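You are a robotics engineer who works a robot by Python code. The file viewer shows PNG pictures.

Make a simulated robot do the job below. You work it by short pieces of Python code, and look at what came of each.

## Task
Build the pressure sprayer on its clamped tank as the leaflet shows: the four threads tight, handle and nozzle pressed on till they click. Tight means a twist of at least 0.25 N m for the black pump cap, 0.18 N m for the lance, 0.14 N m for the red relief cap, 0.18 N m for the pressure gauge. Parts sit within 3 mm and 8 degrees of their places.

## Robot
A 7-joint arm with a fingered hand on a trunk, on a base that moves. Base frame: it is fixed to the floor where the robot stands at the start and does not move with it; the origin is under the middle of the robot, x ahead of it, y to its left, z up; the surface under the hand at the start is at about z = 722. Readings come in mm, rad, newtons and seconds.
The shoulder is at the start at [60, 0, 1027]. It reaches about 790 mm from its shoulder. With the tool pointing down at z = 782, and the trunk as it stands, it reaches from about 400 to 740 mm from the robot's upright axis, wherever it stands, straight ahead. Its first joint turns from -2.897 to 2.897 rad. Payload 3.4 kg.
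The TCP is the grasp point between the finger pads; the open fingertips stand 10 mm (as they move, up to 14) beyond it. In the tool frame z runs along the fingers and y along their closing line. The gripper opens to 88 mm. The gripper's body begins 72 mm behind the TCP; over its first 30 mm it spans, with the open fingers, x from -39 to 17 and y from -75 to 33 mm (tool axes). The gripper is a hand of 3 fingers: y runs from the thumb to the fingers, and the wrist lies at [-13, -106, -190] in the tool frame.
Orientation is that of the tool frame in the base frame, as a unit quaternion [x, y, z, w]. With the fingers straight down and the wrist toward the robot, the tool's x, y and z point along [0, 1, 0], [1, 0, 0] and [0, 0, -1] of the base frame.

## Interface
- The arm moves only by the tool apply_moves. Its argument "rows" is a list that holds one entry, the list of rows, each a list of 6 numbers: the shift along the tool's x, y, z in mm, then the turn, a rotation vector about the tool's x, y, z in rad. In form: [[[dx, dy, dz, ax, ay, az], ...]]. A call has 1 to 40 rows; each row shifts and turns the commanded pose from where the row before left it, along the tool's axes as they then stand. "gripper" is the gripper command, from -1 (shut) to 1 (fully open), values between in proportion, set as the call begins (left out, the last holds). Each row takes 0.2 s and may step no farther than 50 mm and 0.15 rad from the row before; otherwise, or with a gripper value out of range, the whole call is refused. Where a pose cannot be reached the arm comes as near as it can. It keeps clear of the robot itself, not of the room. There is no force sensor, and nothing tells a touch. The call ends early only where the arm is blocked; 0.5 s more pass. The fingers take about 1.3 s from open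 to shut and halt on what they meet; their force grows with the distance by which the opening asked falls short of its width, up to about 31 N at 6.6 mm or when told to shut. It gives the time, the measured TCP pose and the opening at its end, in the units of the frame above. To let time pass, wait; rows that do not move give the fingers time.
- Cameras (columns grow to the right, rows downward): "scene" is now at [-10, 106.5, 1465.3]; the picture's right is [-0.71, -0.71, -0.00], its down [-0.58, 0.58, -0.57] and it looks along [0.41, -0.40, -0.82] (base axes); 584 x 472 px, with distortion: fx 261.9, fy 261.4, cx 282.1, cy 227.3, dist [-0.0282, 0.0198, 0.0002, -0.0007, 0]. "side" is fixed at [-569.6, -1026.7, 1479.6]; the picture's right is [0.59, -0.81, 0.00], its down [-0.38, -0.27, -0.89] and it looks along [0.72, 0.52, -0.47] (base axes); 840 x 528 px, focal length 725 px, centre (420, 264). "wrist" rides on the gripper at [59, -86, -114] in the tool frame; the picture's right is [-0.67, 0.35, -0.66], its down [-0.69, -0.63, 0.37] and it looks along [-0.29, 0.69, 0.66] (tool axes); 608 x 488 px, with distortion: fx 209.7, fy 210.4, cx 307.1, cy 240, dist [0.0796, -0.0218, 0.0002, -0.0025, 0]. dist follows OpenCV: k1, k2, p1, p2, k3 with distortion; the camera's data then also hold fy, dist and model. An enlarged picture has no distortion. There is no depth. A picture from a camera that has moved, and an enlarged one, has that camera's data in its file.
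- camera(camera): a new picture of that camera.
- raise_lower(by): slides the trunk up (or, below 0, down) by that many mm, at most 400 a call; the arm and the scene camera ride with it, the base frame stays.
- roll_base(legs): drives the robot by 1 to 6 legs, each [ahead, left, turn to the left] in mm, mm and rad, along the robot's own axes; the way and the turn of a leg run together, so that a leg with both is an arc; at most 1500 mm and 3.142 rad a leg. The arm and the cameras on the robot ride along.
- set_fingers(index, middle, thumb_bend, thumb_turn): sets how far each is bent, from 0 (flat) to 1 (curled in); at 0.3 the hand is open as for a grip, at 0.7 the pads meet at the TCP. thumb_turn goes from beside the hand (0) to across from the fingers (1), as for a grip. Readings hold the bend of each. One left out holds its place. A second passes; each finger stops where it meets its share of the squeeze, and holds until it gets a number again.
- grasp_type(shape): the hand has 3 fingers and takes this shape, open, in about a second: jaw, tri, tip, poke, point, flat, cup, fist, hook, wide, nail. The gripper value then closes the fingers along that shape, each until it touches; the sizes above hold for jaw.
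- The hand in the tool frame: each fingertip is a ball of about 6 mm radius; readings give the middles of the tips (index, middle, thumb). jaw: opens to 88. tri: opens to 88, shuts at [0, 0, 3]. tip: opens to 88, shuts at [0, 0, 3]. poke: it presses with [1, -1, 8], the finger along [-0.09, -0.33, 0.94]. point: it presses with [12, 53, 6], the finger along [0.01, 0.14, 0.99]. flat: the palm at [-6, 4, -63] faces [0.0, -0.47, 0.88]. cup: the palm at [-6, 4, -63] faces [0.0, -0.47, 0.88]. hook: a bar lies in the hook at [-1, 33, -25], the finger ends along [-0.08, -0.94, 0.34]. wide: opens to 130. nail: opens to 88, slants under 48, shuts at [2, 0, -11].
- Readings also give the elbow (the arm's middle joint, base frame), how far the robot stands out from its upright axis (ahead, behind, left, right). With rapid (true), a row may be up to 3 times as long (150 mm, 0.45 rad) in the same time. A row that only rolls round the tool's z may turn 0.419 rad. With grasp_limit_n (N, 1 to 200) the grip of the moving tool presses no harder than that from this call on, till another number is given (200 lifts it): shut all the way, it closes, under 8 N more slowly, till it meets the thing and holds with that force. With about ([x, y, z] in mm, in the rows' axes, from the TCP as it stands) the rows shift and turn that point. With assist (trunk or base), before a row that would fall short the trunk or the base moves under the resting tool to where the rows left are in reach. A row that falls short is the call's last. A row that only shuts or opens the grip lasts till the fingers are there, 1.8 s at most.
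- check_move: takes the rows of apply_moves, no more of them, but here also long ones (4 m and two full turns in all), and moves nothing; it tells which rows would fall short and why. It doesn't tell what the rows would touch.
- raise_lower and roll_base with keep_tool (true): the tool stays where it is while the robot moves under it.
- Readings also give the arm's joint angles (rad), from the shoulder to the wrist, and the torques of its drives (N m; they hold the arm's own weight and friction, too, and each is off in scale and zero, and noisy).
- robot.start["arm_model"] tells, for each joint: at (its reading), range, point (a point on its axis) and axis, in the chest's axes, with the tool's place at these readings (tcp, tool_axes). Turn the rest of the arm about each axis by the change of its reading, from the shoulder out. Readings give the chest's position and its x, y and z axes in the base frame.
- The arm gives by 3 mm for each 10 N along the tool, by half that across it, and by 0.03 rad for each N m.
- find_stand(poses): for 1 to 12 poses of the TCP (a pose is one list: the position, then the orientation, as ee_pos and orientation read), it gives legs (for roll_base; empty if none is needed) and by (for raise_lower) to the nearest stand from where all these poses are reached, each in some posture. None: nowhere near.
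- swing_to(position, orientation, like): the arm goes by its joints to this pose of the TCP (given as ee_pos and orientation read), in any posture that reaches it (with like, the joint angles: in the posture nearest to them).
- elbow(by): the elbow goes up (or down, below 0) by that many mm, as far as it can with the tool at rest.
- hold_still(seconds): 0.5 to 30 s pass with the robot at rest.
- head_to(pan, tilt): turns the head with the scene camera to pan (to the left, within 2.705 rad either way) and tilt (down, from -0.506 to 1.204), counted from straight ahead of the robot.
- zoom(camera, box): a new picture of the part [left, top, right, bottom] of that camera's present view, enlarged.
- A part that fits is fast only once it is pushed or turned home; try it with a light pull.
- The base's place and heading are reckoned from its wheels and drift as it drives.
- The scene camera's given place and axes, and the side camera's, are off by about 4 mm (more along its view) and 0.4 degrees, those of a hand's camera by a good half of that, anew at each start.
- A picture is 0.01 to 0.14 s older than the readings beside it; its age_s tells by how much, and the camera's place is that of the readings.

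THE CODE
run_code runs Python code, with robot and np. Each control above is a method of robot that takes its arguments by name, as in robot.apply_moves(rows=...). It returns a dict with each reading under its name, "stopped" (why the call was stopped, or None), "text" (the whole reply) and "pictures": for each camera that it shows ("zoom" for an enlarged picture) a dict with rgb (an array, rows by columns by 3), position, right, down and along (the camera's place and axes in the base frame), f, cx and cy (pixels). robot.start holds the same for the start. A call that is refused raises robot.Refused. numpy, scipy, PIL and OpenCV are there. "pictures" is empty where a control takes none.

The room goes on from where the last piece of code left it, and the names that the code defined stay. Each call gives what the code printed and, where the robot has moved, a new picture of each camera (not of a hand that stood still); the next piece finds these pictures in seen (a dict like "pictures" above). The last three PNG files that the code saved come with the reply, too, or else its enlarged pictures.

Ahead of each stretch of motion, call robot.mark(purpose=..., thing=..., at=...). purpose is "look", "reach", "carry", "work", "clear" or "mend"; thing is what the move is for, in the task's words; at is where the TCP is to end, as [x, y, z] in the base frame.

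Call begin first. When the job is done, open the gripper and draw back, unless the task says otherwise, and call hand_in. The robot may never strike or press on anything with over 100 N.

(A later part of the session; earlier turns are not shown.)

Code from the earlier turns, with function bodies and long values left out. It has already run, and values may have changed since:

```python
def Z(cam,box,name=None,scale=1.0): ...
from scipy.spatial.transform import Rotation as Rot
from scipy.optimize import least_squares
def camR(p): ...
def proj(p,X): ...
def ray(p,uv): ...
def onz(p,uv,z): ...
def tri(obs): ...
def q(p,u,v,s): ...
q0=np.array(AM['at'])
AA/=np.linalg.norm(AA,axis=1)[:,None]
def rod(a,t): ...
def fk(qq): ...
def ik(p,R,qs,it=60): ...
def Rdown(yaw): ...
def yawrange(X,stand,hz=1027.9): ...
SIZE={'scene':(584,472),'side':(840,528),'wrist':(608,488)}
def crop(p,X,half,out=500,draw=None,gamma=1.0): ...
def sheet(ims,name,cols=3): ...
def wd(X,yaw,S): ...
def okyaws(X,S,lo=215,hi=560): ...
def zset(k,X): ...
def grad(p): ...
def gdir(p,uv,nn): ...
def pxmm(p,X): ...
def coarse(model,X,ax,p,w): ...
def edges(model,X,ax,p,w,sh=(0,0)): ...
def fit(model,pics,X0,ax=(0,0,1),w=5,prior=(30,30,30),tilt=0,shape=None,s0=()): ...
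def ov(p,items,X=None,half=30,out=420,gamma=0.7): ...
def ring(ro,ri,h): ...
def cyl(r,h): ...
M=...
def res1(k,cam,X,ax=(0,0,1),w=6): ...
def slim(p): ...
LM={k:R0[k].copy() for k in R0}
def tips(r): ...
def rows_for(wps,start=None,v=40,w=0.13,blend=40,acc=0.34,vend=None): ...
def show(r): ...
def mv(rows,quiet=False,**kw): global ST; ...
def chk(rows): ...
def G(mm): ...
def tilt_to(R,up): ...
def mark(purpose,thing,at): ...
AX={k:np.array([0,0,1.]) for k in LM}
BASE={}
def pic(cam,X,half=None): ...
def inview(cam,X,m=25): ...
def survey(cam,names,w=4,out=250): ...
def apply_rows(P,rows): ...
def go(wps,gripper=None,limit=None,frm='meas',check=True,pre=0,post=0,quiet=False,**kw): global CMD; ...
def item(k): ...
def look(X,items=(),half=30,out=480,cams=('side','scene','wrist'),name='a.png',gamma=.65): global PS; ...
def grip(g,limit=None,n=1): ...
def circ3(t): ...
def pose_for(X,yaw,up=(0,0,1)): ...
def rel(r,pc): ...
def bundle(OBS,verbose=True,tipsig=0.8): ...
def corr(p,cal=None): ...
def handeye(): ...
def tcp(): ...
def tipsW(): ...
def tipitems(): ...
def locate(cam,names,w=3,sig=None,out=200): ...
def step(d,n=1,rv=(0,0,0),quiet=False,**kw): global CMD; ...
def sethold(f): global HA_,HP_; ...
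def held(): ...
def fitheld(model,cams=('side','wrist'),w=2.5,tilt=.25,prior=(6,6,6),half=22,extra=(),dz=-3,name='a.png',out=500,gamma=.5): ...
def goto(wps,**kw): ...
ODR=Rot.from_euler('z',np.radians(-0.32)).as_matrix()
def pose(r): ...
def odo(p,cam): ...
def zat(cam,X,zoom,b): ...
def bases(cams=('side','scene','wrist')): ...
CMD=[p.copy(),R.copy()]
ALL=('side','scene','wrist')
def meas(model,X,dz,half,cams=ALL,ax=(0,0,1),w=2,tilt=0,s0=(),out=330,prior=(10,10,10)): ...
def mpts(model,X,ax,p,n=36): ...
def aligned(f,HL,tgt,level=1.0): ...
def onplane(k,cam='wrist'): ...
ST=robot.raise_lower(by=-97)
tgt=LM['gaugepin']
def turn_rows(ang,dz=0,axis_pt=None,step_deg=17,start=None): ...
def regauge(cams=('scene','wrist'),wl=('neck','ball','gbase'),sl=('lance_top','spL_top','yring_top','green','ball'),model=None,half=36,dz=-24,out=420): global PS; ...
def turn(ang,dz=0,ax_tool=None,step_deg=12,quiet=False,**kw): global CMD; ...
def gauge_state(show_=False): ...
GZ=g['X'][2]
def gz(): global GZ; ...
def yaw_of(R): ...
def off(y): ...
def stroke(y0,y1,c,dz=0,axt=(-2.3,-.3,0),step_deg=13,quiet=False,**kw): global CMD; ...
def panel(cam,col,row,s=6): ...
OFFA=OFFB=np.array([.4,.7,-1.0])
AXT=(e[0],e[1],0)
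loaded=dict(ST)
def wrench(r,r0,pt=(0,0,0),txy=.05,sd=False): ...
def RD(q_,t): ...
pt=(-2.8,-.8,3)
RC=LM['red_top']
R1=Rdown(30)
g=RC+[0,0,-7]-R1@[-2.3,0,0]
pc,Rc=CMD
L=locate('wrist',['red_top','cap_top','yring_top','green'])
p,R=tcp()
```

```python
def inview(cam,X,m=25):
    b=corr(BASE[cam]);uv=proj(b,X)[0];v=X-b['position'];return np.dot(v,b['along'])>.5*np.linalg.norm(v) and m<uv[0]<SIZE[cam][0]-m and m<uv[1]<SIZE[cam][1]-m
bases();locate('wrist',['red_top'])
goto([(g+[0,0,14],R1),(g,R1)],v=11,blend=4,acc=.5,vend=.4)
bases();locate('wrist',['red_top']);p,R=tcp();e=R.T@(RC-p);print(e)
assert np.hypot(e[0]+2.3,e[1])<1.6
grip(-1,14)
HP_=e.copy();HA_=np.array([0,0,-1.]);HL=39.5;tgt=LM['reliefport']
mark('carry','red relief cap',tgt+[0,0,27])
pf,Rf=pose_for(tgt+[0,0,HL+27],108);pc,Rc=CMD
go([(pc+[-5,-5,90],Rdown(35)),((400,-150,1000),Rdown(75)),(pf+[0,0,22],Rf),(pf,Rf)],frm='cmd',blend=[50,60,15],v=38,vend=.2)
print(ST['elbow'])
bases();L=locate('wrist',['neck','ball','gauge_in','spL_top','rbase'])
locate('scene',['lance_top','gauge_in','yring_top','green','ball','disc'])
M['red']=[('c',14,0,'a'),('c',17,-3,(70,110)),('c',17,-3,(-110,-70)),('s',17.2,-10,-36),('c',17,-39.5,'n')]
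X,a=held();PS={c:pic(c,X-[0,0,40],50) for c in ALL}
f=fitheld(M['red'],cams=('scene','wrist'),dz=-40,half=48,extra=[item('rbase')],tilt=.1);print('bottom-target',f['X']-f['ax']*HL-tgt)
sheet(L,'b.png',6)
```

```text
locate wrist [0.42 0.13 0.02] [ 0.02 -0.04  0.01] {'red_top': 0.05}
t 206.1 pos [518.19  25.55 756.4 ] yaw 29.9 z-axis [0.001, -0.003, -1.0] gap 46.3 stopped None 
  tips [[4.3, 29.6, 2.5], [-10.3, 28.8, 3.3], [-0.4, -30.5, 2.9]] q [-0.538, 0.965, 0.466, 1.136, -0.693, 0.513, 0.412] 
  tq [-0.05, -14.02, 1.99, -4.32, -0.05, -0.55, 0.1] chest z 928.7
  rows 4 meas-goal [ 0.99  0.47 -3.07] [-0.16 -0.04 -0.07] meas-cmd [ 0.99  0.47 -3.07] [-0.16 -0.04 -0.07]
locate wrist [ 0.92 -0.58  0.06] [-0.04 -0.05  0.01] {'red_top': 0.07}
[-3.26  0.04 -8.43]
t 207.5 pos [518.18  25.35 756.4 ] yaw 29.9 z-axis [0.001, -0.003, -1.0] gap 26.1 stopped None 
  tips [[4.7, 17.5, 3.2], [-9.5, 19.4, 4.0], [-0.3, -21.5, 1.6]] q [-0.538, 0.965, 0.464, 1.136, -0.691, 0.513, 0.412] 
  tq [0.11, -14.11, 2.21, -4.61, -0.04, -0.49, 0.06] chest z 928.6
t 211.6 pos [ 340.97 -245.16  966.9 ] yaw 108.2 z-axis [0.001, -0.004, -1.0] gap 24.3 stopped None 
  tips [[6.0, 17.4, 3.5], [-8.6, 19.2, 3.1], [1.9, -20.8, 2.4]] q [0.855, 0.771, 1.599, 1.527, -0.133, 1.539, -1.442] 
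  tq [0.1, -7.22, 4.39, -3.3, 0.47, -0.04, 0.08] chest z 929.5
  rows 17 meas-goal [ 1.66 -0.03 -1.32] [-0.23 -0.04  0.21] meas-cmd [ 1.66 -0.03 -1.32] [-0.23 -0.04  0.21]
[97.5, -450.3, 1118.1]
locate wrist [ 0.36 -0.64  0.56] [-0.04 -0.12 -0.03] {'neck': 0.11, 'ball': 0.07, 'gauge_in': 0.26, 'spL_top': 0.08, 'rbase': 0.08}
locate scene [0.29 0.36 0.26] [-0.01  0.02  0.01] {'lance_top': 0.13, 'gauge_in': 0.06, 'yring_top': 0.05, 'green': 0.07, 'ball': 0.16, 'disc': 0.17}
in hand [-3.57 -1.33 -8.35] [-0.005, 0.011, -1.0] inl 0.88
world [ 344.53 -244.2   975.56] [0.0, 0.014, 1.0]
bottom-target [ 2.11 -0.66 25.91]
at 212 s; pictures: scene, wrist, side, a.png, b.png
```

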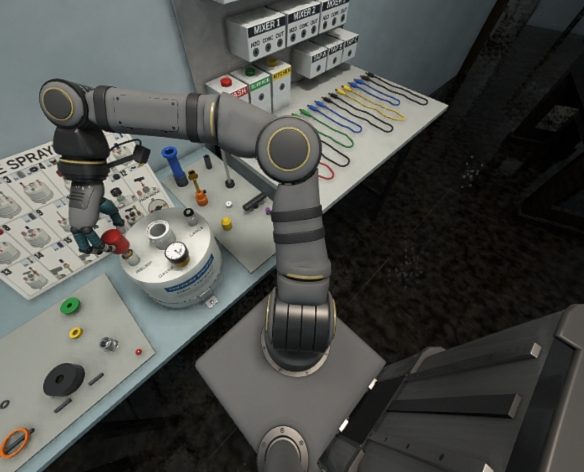

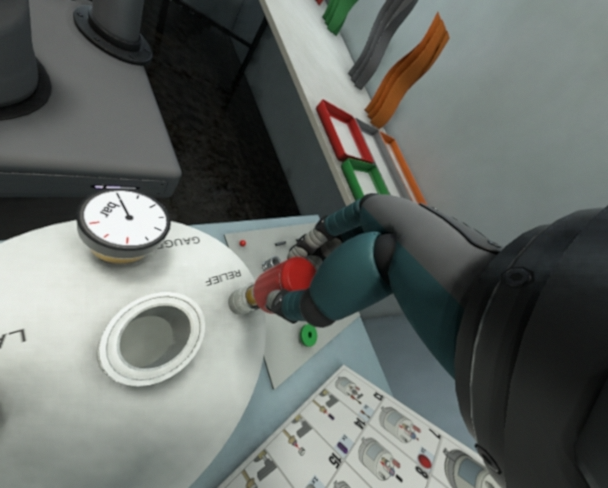

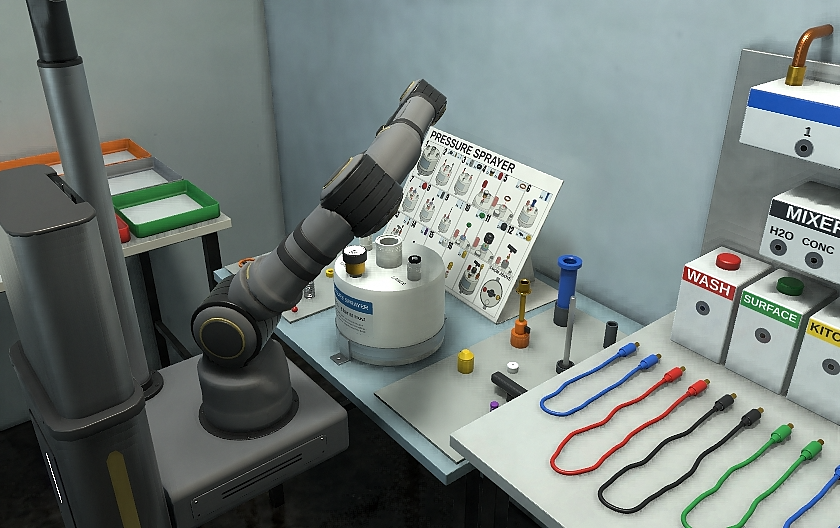

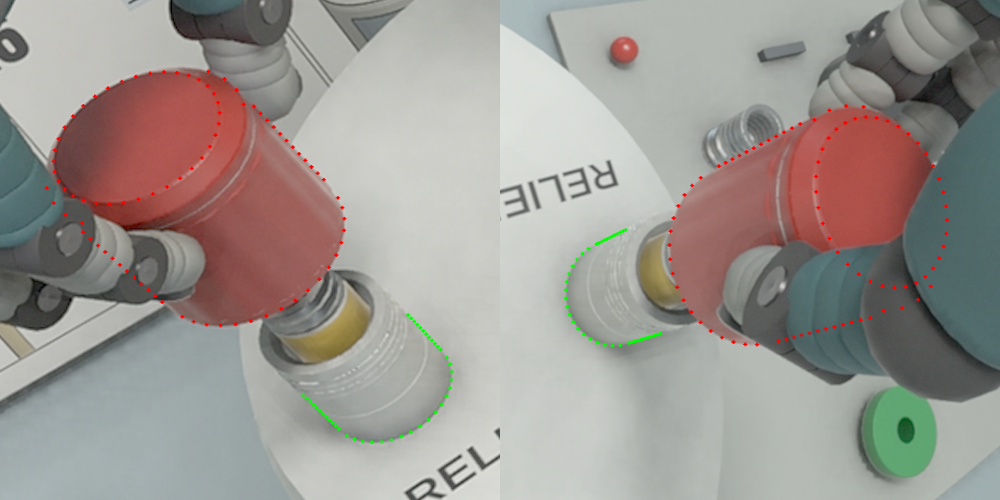

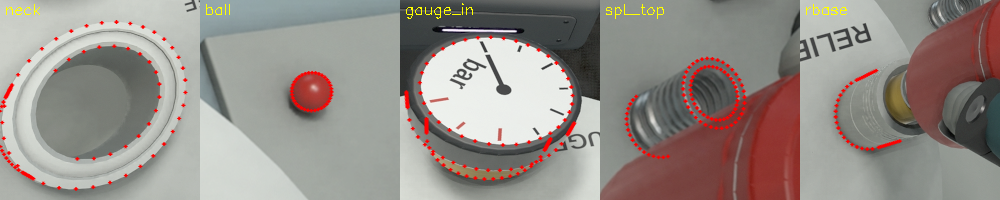

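```python
FREE=dict(ST)
pa,Ra=aligned(f,HL,tgt,1.0)
go([(pa+[0,0,20],Ra),(pa+[0,0,4],Ra),(pa+[0,0,-7.5],Ra)],frm='cmd',v=7,w=.03,blend=1.5,acc=.5,vend=.25)
print(wrench(ST,FREE))
f=regauge(model=M['red'],wl=('neck','ball'),sl=('lance_top','gauge_in','yring_top','green','ball','disc'),out=350)
```

```text
t 213.4 pos [ 337.67 -244.44  936.3 ] yaw 108.1 z-axis [0.002, 0.012, -1.0] gap 25.3 stopped None 
  tips [[5.5, 16.2, 2.8], [-9.4, 18.3, 3.3], [0.6, -20.8, 1.4]] q [0.89, 0.801, 1.581, 1.627, -0.15, 1.452, -1.475] 
  tq [0.11, -6.43, 3.17, -1.11, -0.15, -0.05, -0.02] chest z 929.7
  rows 7 meas-goal [0.49 0.46 1.49] [-0.09 -0.1   0.1 ] meas-cmd [0.49 0.46 1.49] [-0.09 -0.1   0.1 ]
[ 0.44 -1.02  7.6  -0.    0.01 -0.06]
locate wrist [0.49 0.04 0.92] [0.06 0.01 0.03] {'neck': 0.1, 'ball': 0.05}
locate scene [0.12 0.27 0.15] [-0.    0.    0.01] {'lance_top': 0.17, 'gauge_in': 0.03, 'yring_top': 0.04, 'green': 0.03, 'ball': 0.06, 'disc': 0.14}
in hand [-3.65 -1.98 -9.88] [0.004, 0.003, -1.0] inl 0.77
world [ 342.2  -244.46  945.84] [-0.008, -0.011, 1.0]
bottom-target [ 0.11  0.04 -3.81] tcp-cmd [0.96 1.31 1.15]
at 213 s; pictures: scene, wrist, side, a.png
```

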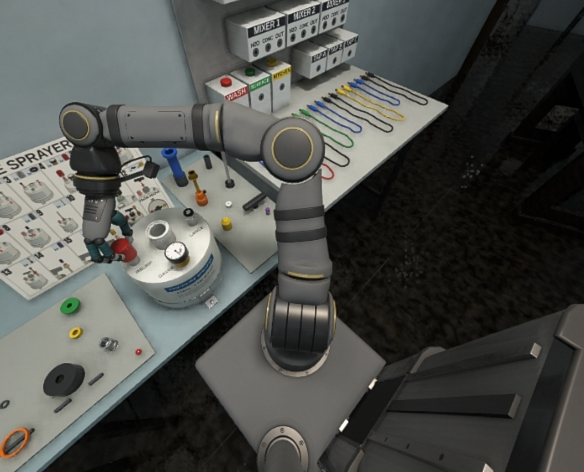

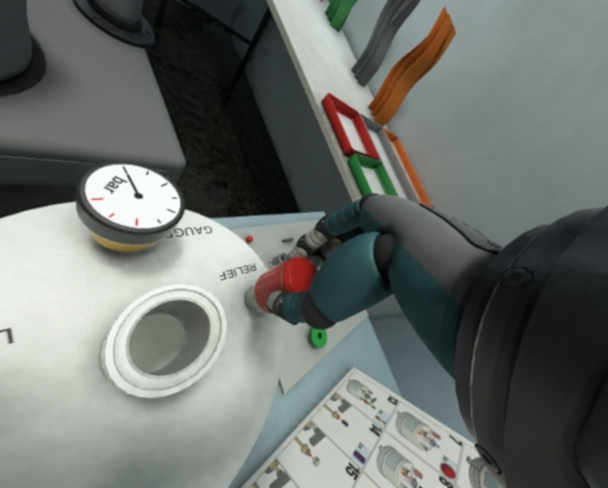

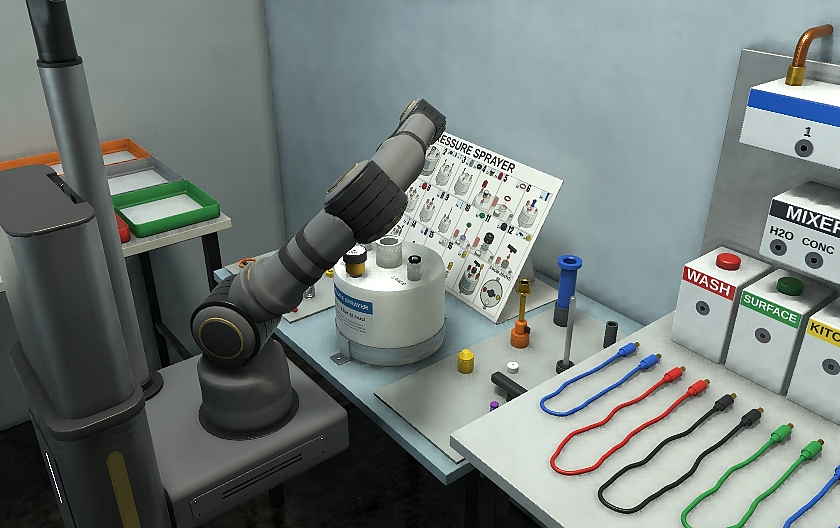

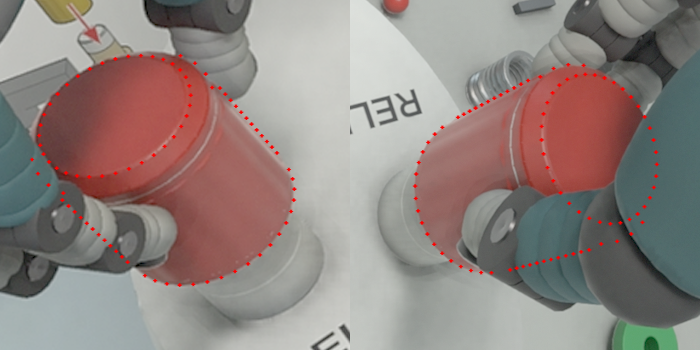

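```python
AXT=(-3.5,-1.5,0)
for a in(240,225,210):
    print(a,robot.check_move(rows=[turn_rows(a,0,CMD[0]+CMD[1]@np.array(AXT),13)])['text'][:160])
mark('work','red relief cap',CMD[0])
turn(220,-.2,AXT,step_deg=13)
CZ=945.8
def capz(model,top0,dz=-20,half=32):
    global CZ
    bases(('side',));ps=pic('side',np.r_[tgt[:2],CZ+dz]);g=fit(model,ps,np.r_[tgt[:2],CZ],w=2,prior=(.4,.4,3));CZ=g['X'][2]
    print('top over port',g['X']-tgt,'sunk %.2f'%(top0-CZ),'inl %.2f'%g['inl']);return ov(ps,g,g['X']+[0,0,dz],half,300)
L=[capz(M['red'],945.8)];sheet(L,'a.png')
```

```text
240 every row is in reach
fingertips at the last pose, as now bent (base frame): [[338.0, -261.0, 930.0], [325.0, -252.0, 930.0], [358.0, -230.0, 931.0]]
225 every row is in reach
fingertips at the last pose, as now bent (base frame): [[343.0, -261.0, 930.0], [328.0, -256.0, 930.0], [355.0, -226.0, 931.0]]
210 every row is in reach
fingertips at the last pose, as now bent (base frame): [[348.0, -261.0, 930.0], [333.0, -260.0, 930.0], [351.0, -223.0, 931.0]]
t 217.4 pos [ 345.65 -248.29  935.8 ] yaw -111.8 z-axis [-0.006, -0.009, -1.0] gap 25.2 stopped None 
  tips [[5.0, 15.8, 2.8], [-8.7, 17.9, 4.3], [0.6, -20.8, 1.4]] q [1.688, -0.49, 2.079, 1.52, -0.147, 1.7, 2.063] 
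  tq [-0.11, 6.61, -1.7, -2.66, 0.33, 1.24, -0.06] chest z 929.0
top over port [-0.14  0.03 34.87] sunk 0.77 inl 0.87
at 217 s; pictures: scene, wrist, side, a.png
```

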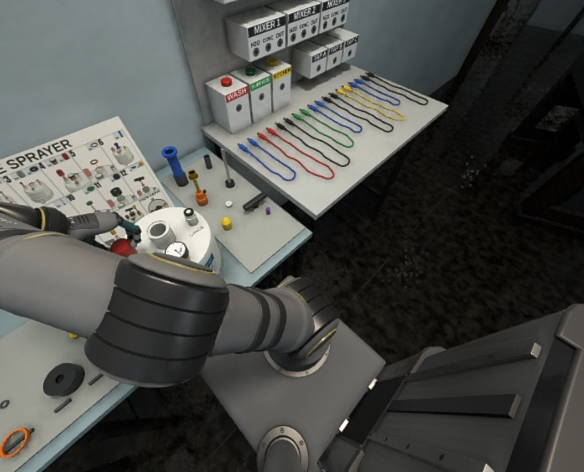

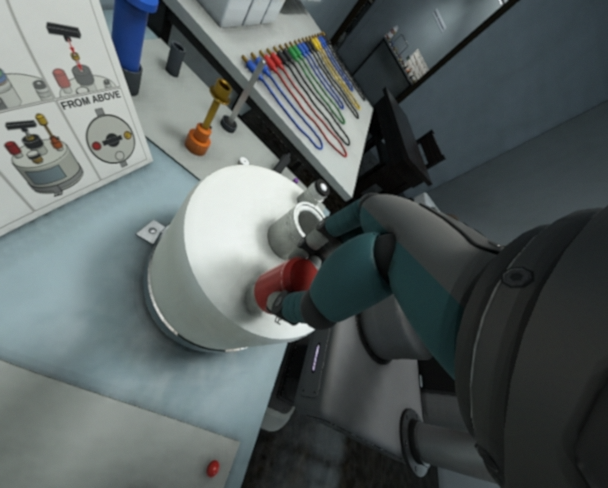

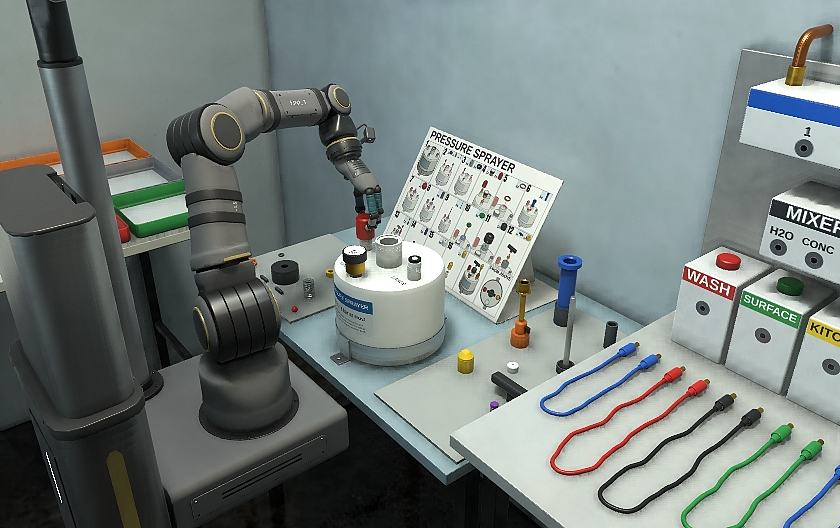

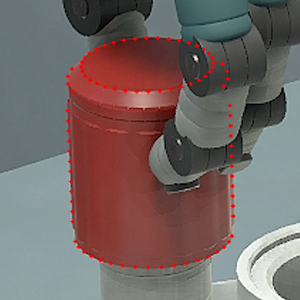

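```python
def windback(y1,opening,depth,lms,axt=(-2.3,-.3,0)):
    """let go, wind back to yaw y1 with the grip centre depth below the cap's top; returns the pivot"""
    global OFFA,OFFB
    loaded=dict(ST);mv([[0.]*6],quiet=True,gripper=G(opening));print('load before release',wrench(loaded,ST,(-2.5,-.5,3)))
    stroke(yaw_of(CMD[1]),y1,np.r_[tgt[:2],CZ-depth],axt=axt,step_deg=22,quiet=True)
    bases(('wrist',));locate('wrist',lms,w=2.5);p,R=tcp();e=R.T@(np.r_[tgt[:2],CZ]-p);print('off',p-CMD[0],'cap in tool',e)
    OFFA=OFFB=(OFFA+p-CMD[0])/2
    return (e[0],e[1],0)
OFFA=OFFB=np.array([.9,1.1,-.8]);L=[]
for i in range(2):
    AXT=windback(112,45,8,['neck','ball','gauge_in'])
    mv([[0.]*6],quiet=True,gripper=-1,grasp_limit_n=14)
    turn(238,-1.3,AXT,step_deg=14);L.append(capz(M['red'],945.8))
sheet(L,'a.png')
```

```text
load before release [ 5.18 -1.06  2.88 -0.01 -0.01  0.09]
locate wrist [1.02 0.07 1.04] [ 0.03 -0.12  0.01] {'neck': 0.04, 'ball': 0.01, 'gauge_in': 0.04}
off [ 0.89  0.61 -1.  ] cap in tool [-2.5   0.21 -8.2 ]
t 227.5 pos [ 345.86 -246.39  933.9 ] yaw -126.2 z-axis [0.004, -0.006, -1.0] gap 25.8 stopped None 
  tips [[6.4, 17.6, 2.6], [-10.2, 19.8, 3.3], [1.3, -19.5, 2.0]] q [1.787, -0.585, 2.073, 1.421, -0.009, 1.824, 2.197] 
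  tq [-0.12, 7.93, -2.61, -3.37, 0.09, 0.97, 0.01] chest z 929.1
top over port [-0.04  0.05 33.37] sunk 2.28 inl 0.85
load before release [ 3.24 -1.2   1.07 -0.02 -0.01  0.1 ]
locate wrist [ 0.14 -1.06  0.78] [ 0.   -0.21 -0.03] {'neck': 0.14, 'ball': 0.03, 'gauge_in': 0.05}
off [ 1.2   1.5  -1.54] cap in tool [-1.78 -0.78 -8.64]
t 238.5 pos [ 344.36 -246.68  933.1 ] yaw -126.1 z-axis [0.001, -0.004, -1.0] gap 24.9 stopped None 
  tips [[4.7, 18.5, 3.0], [-8.8, 19.0, 3.3], [0.6, -20.2, 3.2]] q [1.775, -0.588, 2.061, 1.431, -0.003, 1.82, 2.194] 
  tq [-0.3, 7.38, -2.05, -2.82, 0.36, 1.16, -0.04] chest z 929.9
top over port [-0.14  0.08 32.13] sunk 3.52 inl 0.84
at 239 s; pictures: scene, wrist, side, a.png
```

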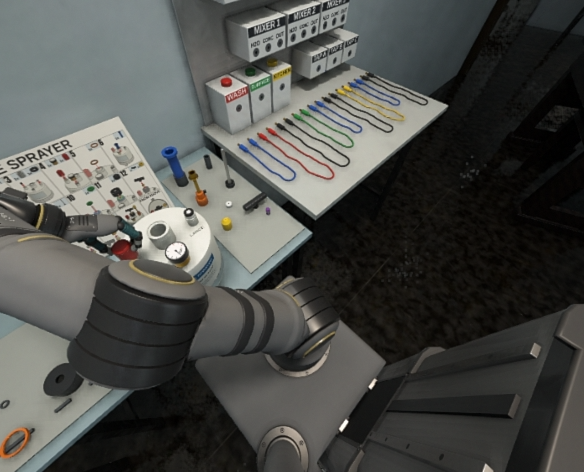

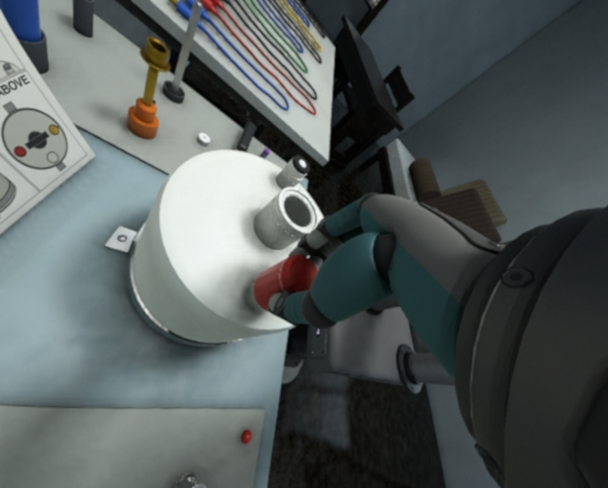

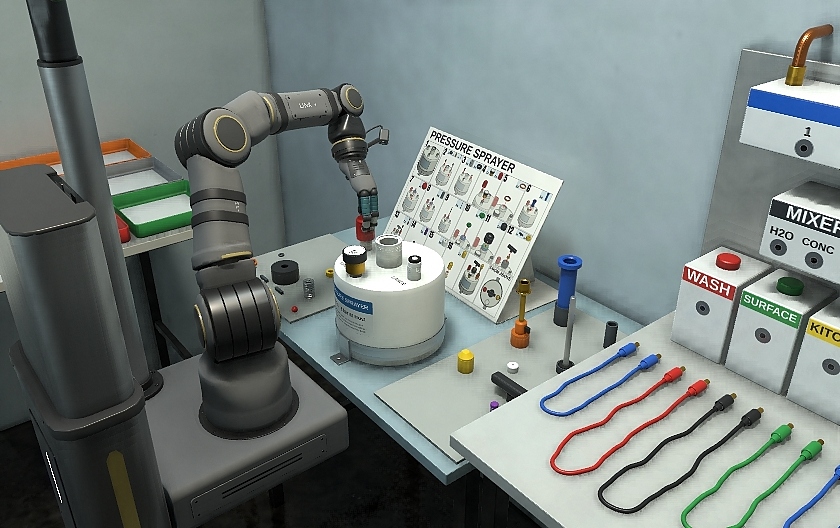

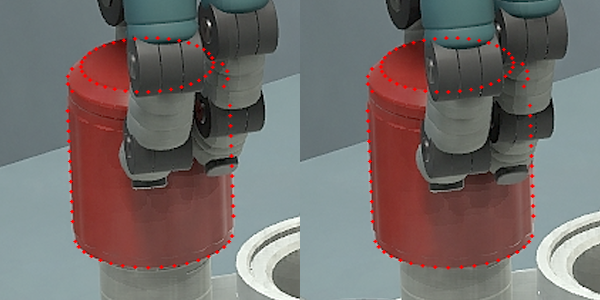

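```python
FREEDATA=[
([-0.415,-0.452,-1.602,1.747,0.169,1.157,-1.295],[0.1,4.09,2.94,-4.39,0.42,-0.1,0.07]),
([-0.117,0.766,0.504,1.953,-1.127,1.161,3.012],[-0.33,-10.98,1.52,-2.26,-0.19,0.37,0.1]),
([0.014,0.833,0.452,1.88,-1.049,1.148,2.763],[0.19,-10.62,1.44,-2.26,-0.24,0.36,0.11]),
([0.045,0.791,0.485,1.906,-1.044,1.162,2.752],[0.22,-11.05,1.9,-2.59,-0.14,0.47,0.05]),
([0.119,-0.281,-0.948,2.421,-0.14,0.269,0.003],[-0.35,-1.05,0.97,-4.65,0.15,-0.52,0.03]),
([0.49,0.403,0.37,2.414,-1.824,0.595,2.498],[0.28,-8.0,0.6,-2.37,-0.19,0.345,0.085]),
([0.487,0.545,0.349,2.386,-1.997,0.653,2.655],[0.11,-8.62,0.87,-1.94,-0.13,0.39,0.06]),
([0.518,-0.171,-0.496,2.492,-0.478,0.129,0.365],[0.38,-3.49,0.69,-4.19,-0.01,-0.5,0.11]),
([0.175,0.546,0.496,2.162,-1.419,0.852,2.391],[-0.15,-8.74,1.24,-2.75,-0.265,0.3,0.095]),
([0.115,0.691,0.431,2.124,-1.552,0.846,2.534],[-0.27,-9.55,1.15,-2.66,-0.27,0.37,0.1]),
([0.653,-0.089,0.035,2.375,-0.824,0.33,1.044],[0.36,-5.2,0.1,-4.32,-0.135,-0.29,0.08]),
([0.314,-0.065,-0.435,2.051,0.318,0.552,-0.541],[0.04,-5.58,0.06,-5.05,0.21,-0.355,0.04]),
([0.185,0.976,-0.307,0.902,0.325,0.651,-0.103],[0.45,-14.81,-1.03,-4.72,0.11,-0.57,0.01]),
([0.195,0.941,-0.326,0.761,0.304,0.824,-0.07],[0.57,-15.28,-0.87,-4.96,0.12,-0.56,0.02]),
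([-0.527,-0.398,-0.187,2.084,-0.684,1.162,1.227],[0.32,-2.95,0.44,-4.8,-0.35,-0.3,0.04]),
([-0.408,-0.134,-0.126,2.466,-1.002,0.658,1.751],[0.27,-4.26,0.1,-4.03,-0.285,0,0.09]),
([-0.796,1.121,0.232,1.11,-0.782,0.36,0.74],[0.56,-14.63,1.43,-4.65,0.0,-0.31,0.02]),
([-0.836,0.021,-0.154,2.138,-0.719,0.965,1.742],[0.09,-5.95,0.08,-4.46,-0.34,-0.03,0.1]),
([-0.846,0.035,-0.14,2.196,-0.806,0.915,1.871],[0.07,-6.43,-0.05,-4.31,-0.32,0.08,0.07]),
([-1.11,0.993,0.019,1.253,-0.82,0.979,1.937],[0.07,-14.0,-0.29,-4.34,-0.32,0.18,0.045]),
([-0.501,-0.208,-0.246,2.492,-1.016,0.656,1.737],[0.27,-3.33,0.61,-4.04,-0.32,-0.09,0.09]),
([-0.752,-1.171,-1.452,2.281,-0.785,0.862,-0.7],[-0.22,6.09,5.15,-1.82,0.23,-0.41,0.1]),
([-0.792,-1.182,-1.611,2.304,-0.867,0.749,-0.731],[0.52,5.98,5.59,-1.17,0.32,-0.24,0.02]),
([-1.731,-1.037,-1.119,2.014,-0.307,1.424,-1.161],[0.55,5.14,4.98,-2.83,0.42,-0.27,0.11]),
([-1.681,-1.072,-1.112,2.086,-0.337,1.368,-1.19],[0.34,5.11,4.69,-2.75,0.44,-0.3,0.03]),
([-0.311,-0.124,0.307,2.051,-0.492,1.597,2.161],[0.25,-5.32,-0.37,-4.24,-0.35,0.18,0.04]),
([-1.738,-1.199,-1.1,2.105,-0.452,1.396,-1.091],[-0.34,6.43,4.78,-2.74,0.44,-0.14,0.03]),
([-0.272,-0.035,0.312,1.96,-0.421,1.703,2.358],[0.14,-5.88,-0.04,-4.41,-0.32,0.34,0.05]),
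([-0.29,0.002,0.279,1.927,-0.389,1.74,2.44],[0.12,-6.03,0.0,-4.2,-0.29,0.36,0.07]),
([-0.302,-0.049,0.295,1.983,-0.442,1.674,2.314],[0.07,-5.94,-0.07,-4.25,-0.33,0.31,0.05]),
([-0.3,-0.058,0.304,1.993,-0.433,1.674,2.402],[0.25,-4.99,-0.19,-4.19,-0.35,0.26,0.06]),
([-0.354,-0.195,0.288,2.128,-0.531,1.501,2.108],[0.09,-4.15,-0.26,-4.62,-0.41,0.21,0.06]),
([-0.517,0.934,0.51,1.1,-0.67,0.585,0.368],[0.54,-14.69,2.57,-4.36,0.02,-0.41,0.02]),
([-0.538,0.965,0.466,1.136,-0.693,0.513,0.412],[-0.05,-14.02,1.99,-4.32,-0.05,-0.55,0.1]),
([0.855,0.771,1.599,1.527,-0.133,1.539,-1.442],[0.1,-7.22,4.39,-3.3,0.47,-0.04,0.08])]
SQ=np.array([.25,.35,.22,.17,.05,.06,.03])
def greg(qq):
    R=np.eye(3);Rs=[];A=[]
    for i in range(7):A.append(R@AA[i]);R=R@rod(AA[i],qq[i]-q0[i]);Rs.append(R)
    Y=np.zeros((7,21))
    for i in range(7):
        for j in range(i,7):Y[i,3*j:3*j+3]=np.cross([0,0,1.],A[i])@Rs[j]
    return Y
def fitgrav():
    global GP
    Ys=[greg(a) for a,_ in FREEDATA];T=np.array([b for _,b in FREEDATA])
    def res(x):return np.r_[((np.array([Y@x[:21] for Y in Ys])*(1+x[21:28])+x[28:]-T)/SQ).ravel(),x[:21]/20,x[21:28]/.05,x[28:]/.5]
    GP=least_squares(res,np.zeros(35)).x;r=res(GP)[:T.size].reshape(T.shape)*SQ;print('rms',r.std(0).round(3).tolist(),'scale',GP[21:28],'zero',GP[28:])
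fitgrav()
def load(r=None,pt=(-2.5,-.5,3),txy=.05):
    r=r or ST;fr=greg(r['joint angles'])@GP[:21]*(1+GP[21:28])+GP[28:]
    return wrench(r,{'joint torques':fr},pt,txy)
print('now',load())
AXT=windback(112,45,8,['neck','ball','gauge_in']);print('free',load());FREEDATA.append((ST['joint angles'],ST['joint torques']))
mv([[0.]*6],quiet=True,gripper=-1,grasp_limit_n=14);print('gripped',load())
turn(238,-1.3,AXT,step_deg=14);print(load());L=[capz(M['red'],945.8)]
sheet(L,'a.png')
```

```text
rms [0.258, 0.311, 0.171, 0.154, 0.031, 0.057, 0.03] scale [-0.    0.03  0.01 -0.04 -0.02  0.02  0.  ] zero [ 0.16 -0.33  0.01  0.13 -0.05 -0.03  0.03]
now [ 4.54 -1.91  2.37 -0.01 -0.01  0.1 ]
load before release [ 4.3  -2.18  2.59  0.   -0.01  0.16]
locate wrist [ 0.54 -0.4   0.63] [ 0.06 -0.02  0.  ] {'neck': 0.09, 'ball': 0.06, 'gauge_in': 0.03}
off [ 1.53  1.47 -2.72] cap in tool [-1.74 -0.32 -9.5 ]
free [-0.06  0.06  0.1   0.01 -0.01 -0.07]
gripped [-0.9   0.   -1.62  0.01 -0.    0.01]
t 249.3 pos [ 344.67 -245.88  931.7 ] yaw -126.0 z-axis [0.005, -0.004, -1.0] gap 26.2 stopped None 
  tips [[5.1, 18.2, 2.9], [-10.3, 18.7, 2.9], [0.7, -20.0, 1.3]] q [1.754, -0.602, 2.028, 1.44, 0.016, 1.812, 2.18] 
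  tq [-0.79, 7.82, -2.09, -3.67, 0.46, 0.92, -0.02] chest z 930.0
[ 2.91 -3.39  0.67 -0.01 -0.01  0.11]
top over port [-0.01  0.01 30.82] sunk 4.83 inl 0.81
at 249 s; pictures: scene, wrist, side, a.png
```

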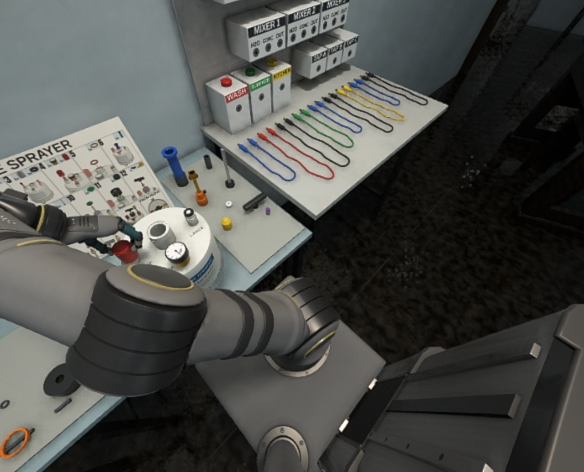

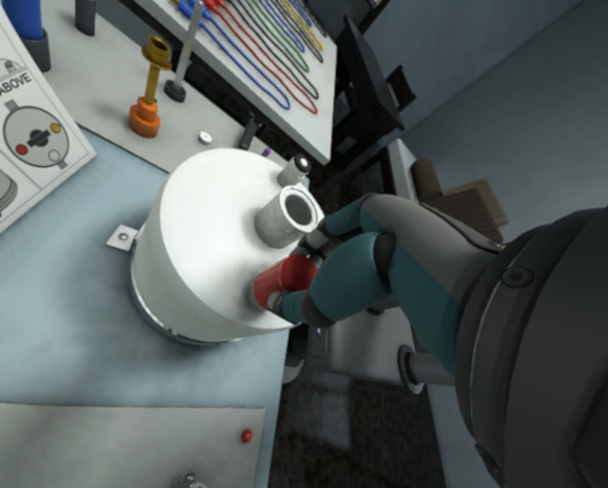

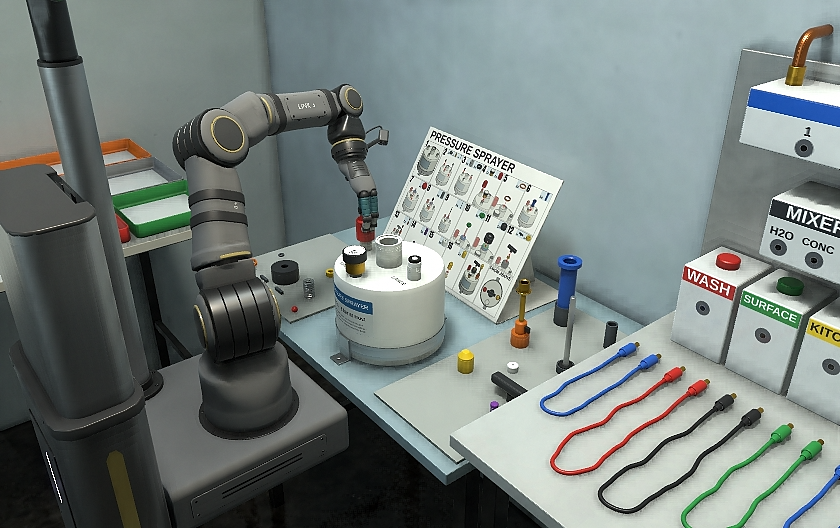

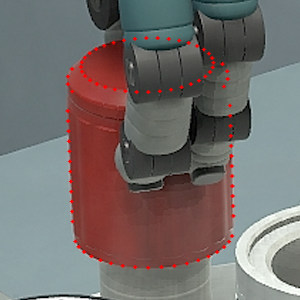

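```python
AXT=windback(112,45,8,['neck','ball','gauge_in']);FREEDATA.append((ST['joint angles'],ST['joint torques']))
mv([[0.]*6],quiet=True,gripper=-1,grasp_limit_n=16);print('gripped',load(),ST['fingertips'])
def tighten(first,total,need,inc=24,pitch=2):
    done=0
    while done<total:
        a=min(first if done==0 else inc,total-done);turn(a,-a/360*pitch,AXT,step_deg=13 if a>50 else 9,quiet=True);done+=a
        w=load();print(done,'load',w,'tips',ST['fingertips'],'q7',ST['joint torques'][6])
        if w[5]>need:break
    return done
tighten(130,238,.27)
L=[capz(M['red'],945.8)];sheet(L,'a.png')
```

```text
load before release [ 2.95 -3.35  0.86 -0.01 -0.01  0.11]
locate wrist [-0.07 -1.22  2.43] [ 0.15 -0.24 -0.08] {'neck': 2.6, 'ball': 0.06, 'gauge_in': 0.17}
off [ 0.61  1.92 -3.67] cap in tool [-2.74 -1.05 -9.7 ]
gripped [-2.02 -0.07 -0.89 -0.01  0.01  0.02] [[5.6, 18.7, 3.9], [-10.6, 18.5, 3.2], [0.0, -20.2, 1.7]]
130 load [ 0.31  2.6  -0.18  0.01 -0.01  0.09] tips [[6.4, 15.7, 4.1], [-8.5, 19.9, 3.1], [0.9, -20.7, 3.3]] q7 0.05
154 load [ 2.43  4.77 -0.34  0.   -0.01  0.25] tips [[6.4, 15.7, 4.1], [-9.6, 18.7, 2.7], [-2.9, -20.9, 1.8]] q7 0.1
178 load [1.98 4.22 0.28 0.   0.   0.47] tips [[6.3, 15.0, 3.0], [-9.6, 18.7, 2.7], [-5.6, -20.5, 2.2]] q7 0.35
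top over port [-0.01 -0.02 30.07] sunk 5.57 inl 0.85
at 261 s; pictures: scene, wrist, side, a.png
```

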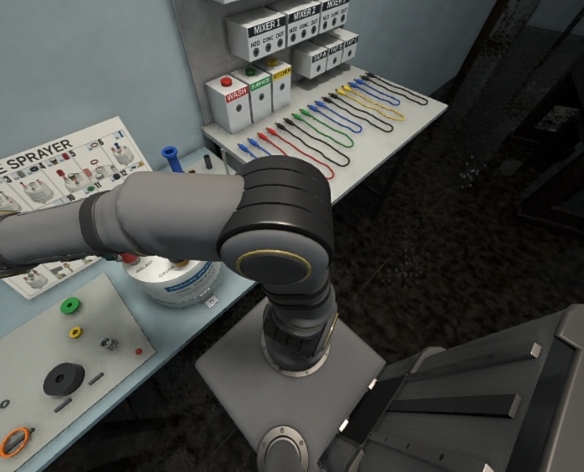

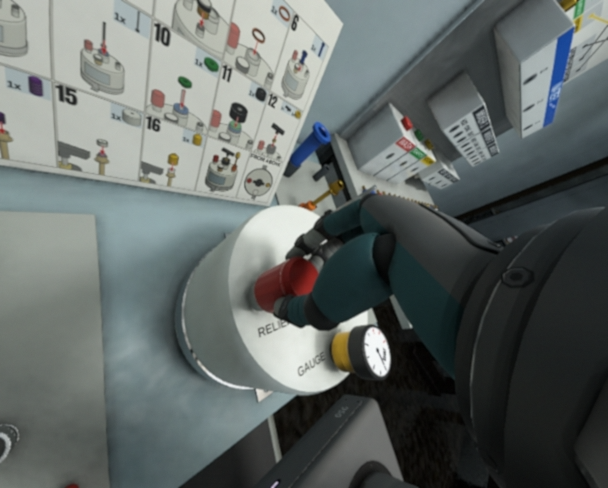

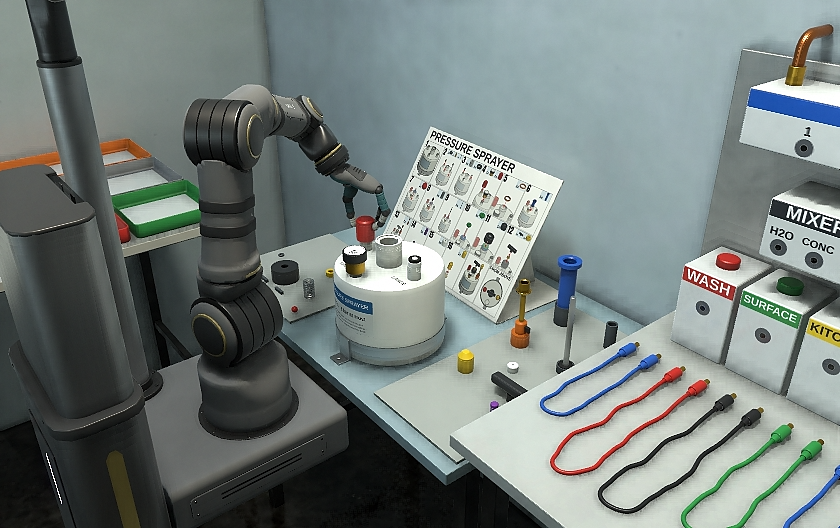

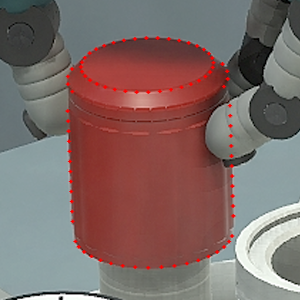

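```python
LM['red_in']=np.r_[tgt[:2],CZ];M['red_in']=M['red'];AX['red_in']=np.array([0,0,1.])
mark('clear','red relief cap',CMD[0]+[0,0,45])
grip(G(47));FREEDATA.append((ST['joint angles'],ST['joint torques']))
def sync(lms,w=2.5):
    global CMD
    bases();L=locate('wrist',lms,w=w);p,R=tcp();print('sync',p-CMD[0],np.degrees(Rot.from_matrix(R@CMD[1].T).as_rotvec()),'vs reading',p-pose(ST)[0]);CMD=[p.copy(),CMD[1]];return L
sync(['gauge_in','spL_top','red_in'])
O=LM['oring'];R1=Rdown(0)
mark('reach','orange O-ring',O-[0,0,8])
pc,Rc=CMD
go([(pc+[0,0,42],Rdown(-62)),((360,-90,965),Rdown(-28)),(O+[0,-12,100],R1),(O+[0,0,40],R1)],frm='cmd',blend=[22,70,30])
ST=robot.grasp_type(shape='nail');show(ST);print(ST['elbow'])
L=sync(['oring','cap_top'])
p,R=tcp();print(R.T@(O-p));sheet(L,'a.png')
```

```text
t 262.5 pos [ 345.17 -244.59  931.8 ] yaw -65.8 z-axis [0.002, -0.002, -1.0] gap 47.3 stopped None 
  tips [[4.8, 29.5, 3.6], [-9.3, 28.9, 3.2], [-1.4, -30.8, 2.2]] q [1.264, -0.002, 1.986, 1.901, -0.668, 1.328, 1.803] 
  tq [0.05, 2.08, 0.02, -4.72, -0.42, 0.06, 0.05] chest z 929.4
locate wrist [-0.16 -0.36  0.29] [-0.07  0.05 -0.01] {'gauge_in': 0.06, 'red_in': 0.03}
sync [ 1.07  0.97 -2.34] [-0.08 -0.2   0.22] vs reading [ 0.62 -0.23 -0.19]
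t 266.1 pos [352.65 109.38 777.7 ] yaw 0.2 z-axis [0.003, -0.006, -1.0] gap 47.5 stopped None 
  tips [[4.8, 29.5, 3.6], [-9.3, 28.9, 3.2], [-0.1, -31.8, 2.4]] q [1.295, -0.922, 2.241, 1.428, 0.192, 0.668, 0.927] 
  tq [0.13, 11.69, -4.11, -3.37, -0.16, -0.41, 0.09] chest z 929.5
  rows 15 meas-goal [-0.51  0.13  0.02] [-0.32 -0.16  0.17] meas-cmd [-0.51  0.13  0.03] [-0.32 -0.16  0.17]
t 267.0 pos [352.65 109.28 777.8 ] yaw 0.2 z-axis [0.004, -0.004, -1.0] gap 82.3 stopped None 
  tips [[0.4, 49.3, 1.7], [-7.2, -1.7, -37.1], [0.6, -49.3, 0.7]] q [1.295, -0.92, 2.241, 1.428, 0.192, 0.667, 0.929] 
  tq [0.17, 11.87, -4.26, -3.64, -0.17, -0.33, 0.04] chest z 929.5
[11.1, -82.6, 1070.0]
locate wrist [ 0.22  0.19 -0.23] [ 0.07 -0.05 -0.02] {'oring': 0.05, 'cap_top': 0.09}
sync [-0.79 -0.39  0.39] [-0.29 -0.24  0.09] vs reading [-0.28 -0.41  0.26]
[ 0.59  0.63 40.39]
at 267 s; pictures: scene, wrist, side, a.png
```

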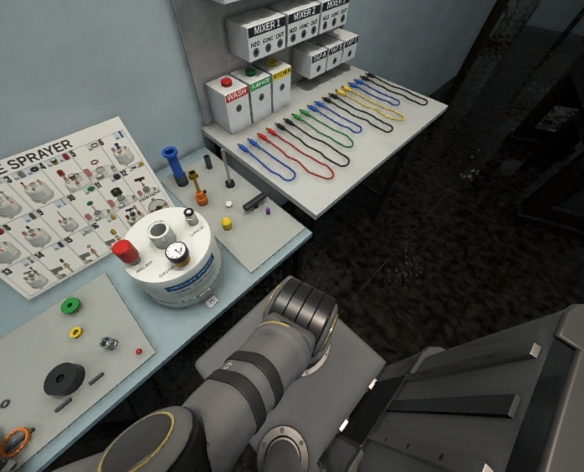

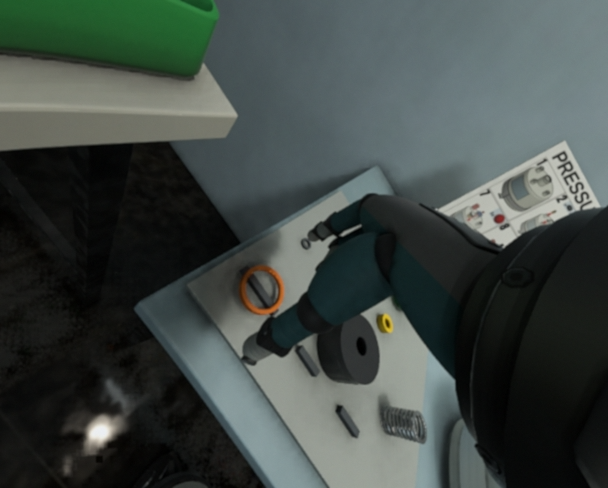

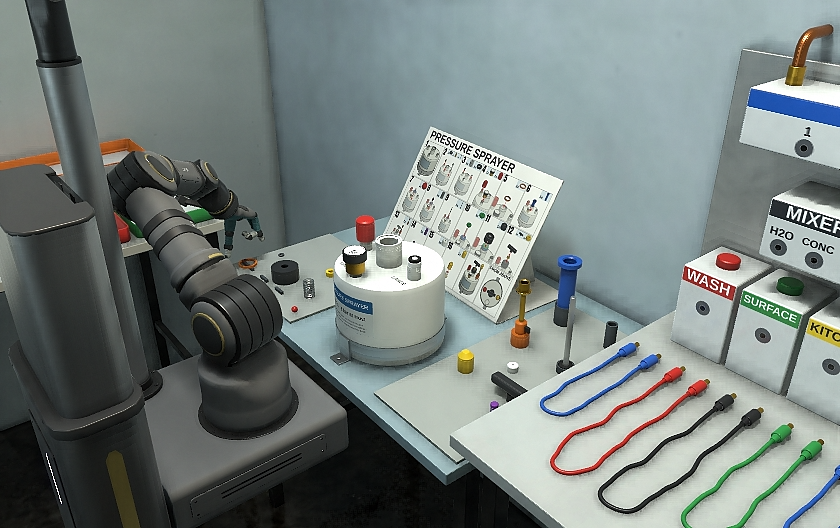

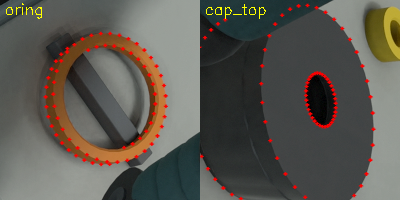

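```python
g=O+[0,0,-8.6]-R1@[.8,-.3,0]
go([(g+[0,0,17],R1)],frm='cmd',gripper=G(47),v=10,acc=.5,post=1)
sync(['oring','cap_top']);p,R=tcp();print(R.T@(O-p))
look(O+[0,0,10],[item('oring')]+tipitems(),42,cams=('side','wrist'),out=500)
```

```text
t 268.8 pos [354.75 108.97 745.4 ] yaw 0.2 z-axis [0.004, -0.004, -1.0] gap 35.1 stopped None 
  tips [[1.1, 18.9, -12.3], [-6.6, -2.8, -42.3], [0.7, -19.7, -12.3]] q [1.312, -0.99, 2.265, 1.429, 0.222, 0.609, 0.942] 
  tq [0.12, 12.27, -4.4, -3.33, -0.15, -0.34, 0.06] chest z 929.5
  rows 6 meas-goal [ 1.28  0.52 -0.68] [-0.24 -0.24  0.17] meas-cmd [ 1.28  0.52 -0.68] [-0.24 -0.24  0.17]
locate wrist [-0.32  0.18 -0.28] [ 0.06  0.01 -0.04] {'oring': 0.07, 'cap_top': 0.08}
sync [ 0.74  0.64 -0.84] [-0.23 -0.21  0.11] vs reading [-0.55  0.12 -0.17]
[ 0.19 -1.06  7.55]
at 269 s; pictures: scene, wrist, side, a.png
```

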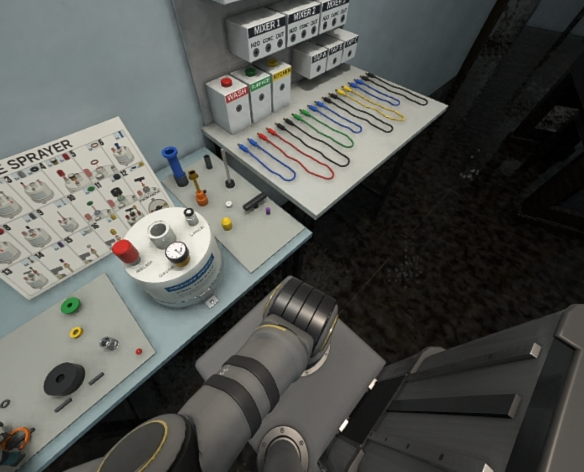

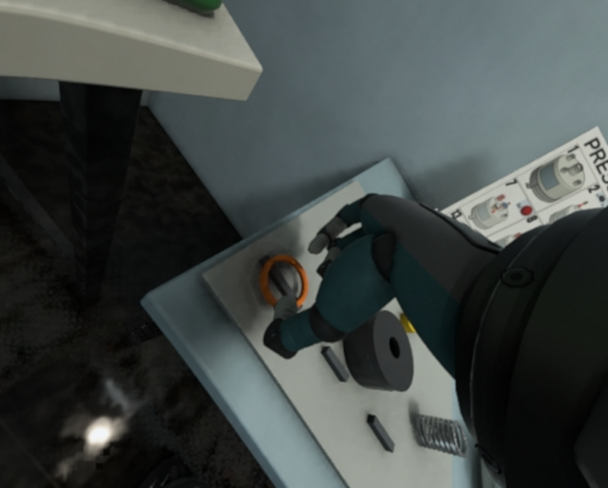

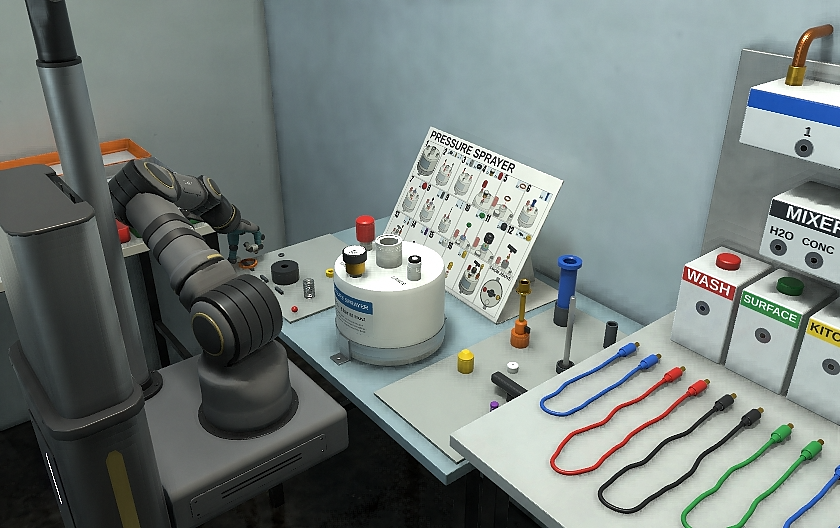

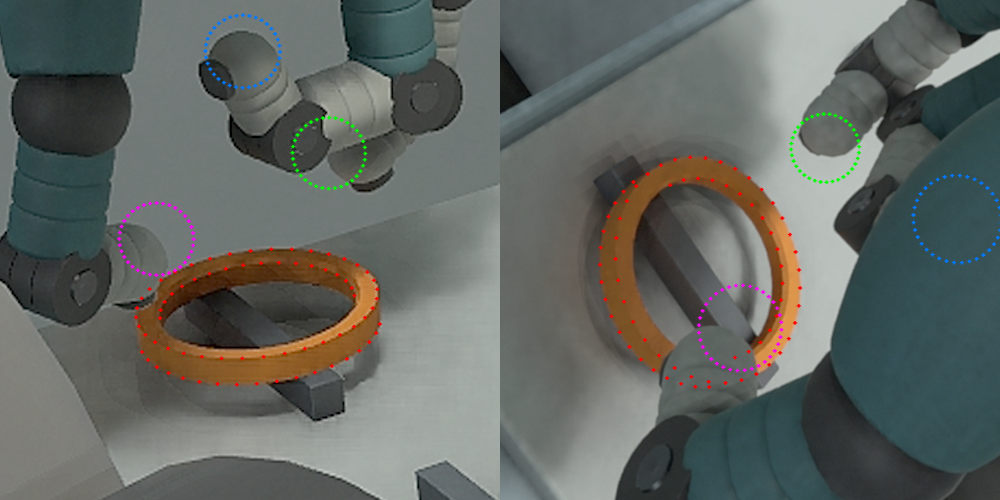

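```python
ST=robot.hold_still(seconds=.5);show(ST)
sync(['oring','cap_top']);p,R=tcp();print(R.T@(O-p))
look(O+[0,0,10],[item('oring')]+tipitems(),42,cams=('side','wrist'),out=400)
```

```text
t 269.5 pos [354.75 109.07 745.6 ] yaw 0.2 z-axis [0.004, -0.004, -1.0] gap 47.6 stopped None 
  tips [[0.5, 28.9, -11.0], [-7.5, -2.3, -39.8], [-0.5, -29.9, -11.0]] q [1.312, -0.99, 2.265, 1.429, 0.222, 0.609, 0.942] 
  tq [0.08, 12.16, -4.47, -3.41, -0.14, -0.31, 0.07] chest z 929.5
locate wrist [-0.35  0.25 -0.24] [ 0.06  0.02 -0.03] {'oring': 0.05, 'cap_top': 0.06}
sync [-0.04  0.06  0.12] [-0.23 -0.2   0.11] vs reading [-0.59  0.08 -0.24]
[ 0.14 -1.02  7.68]
at 269 s; pictures: scene, wrist, side, a.png
```

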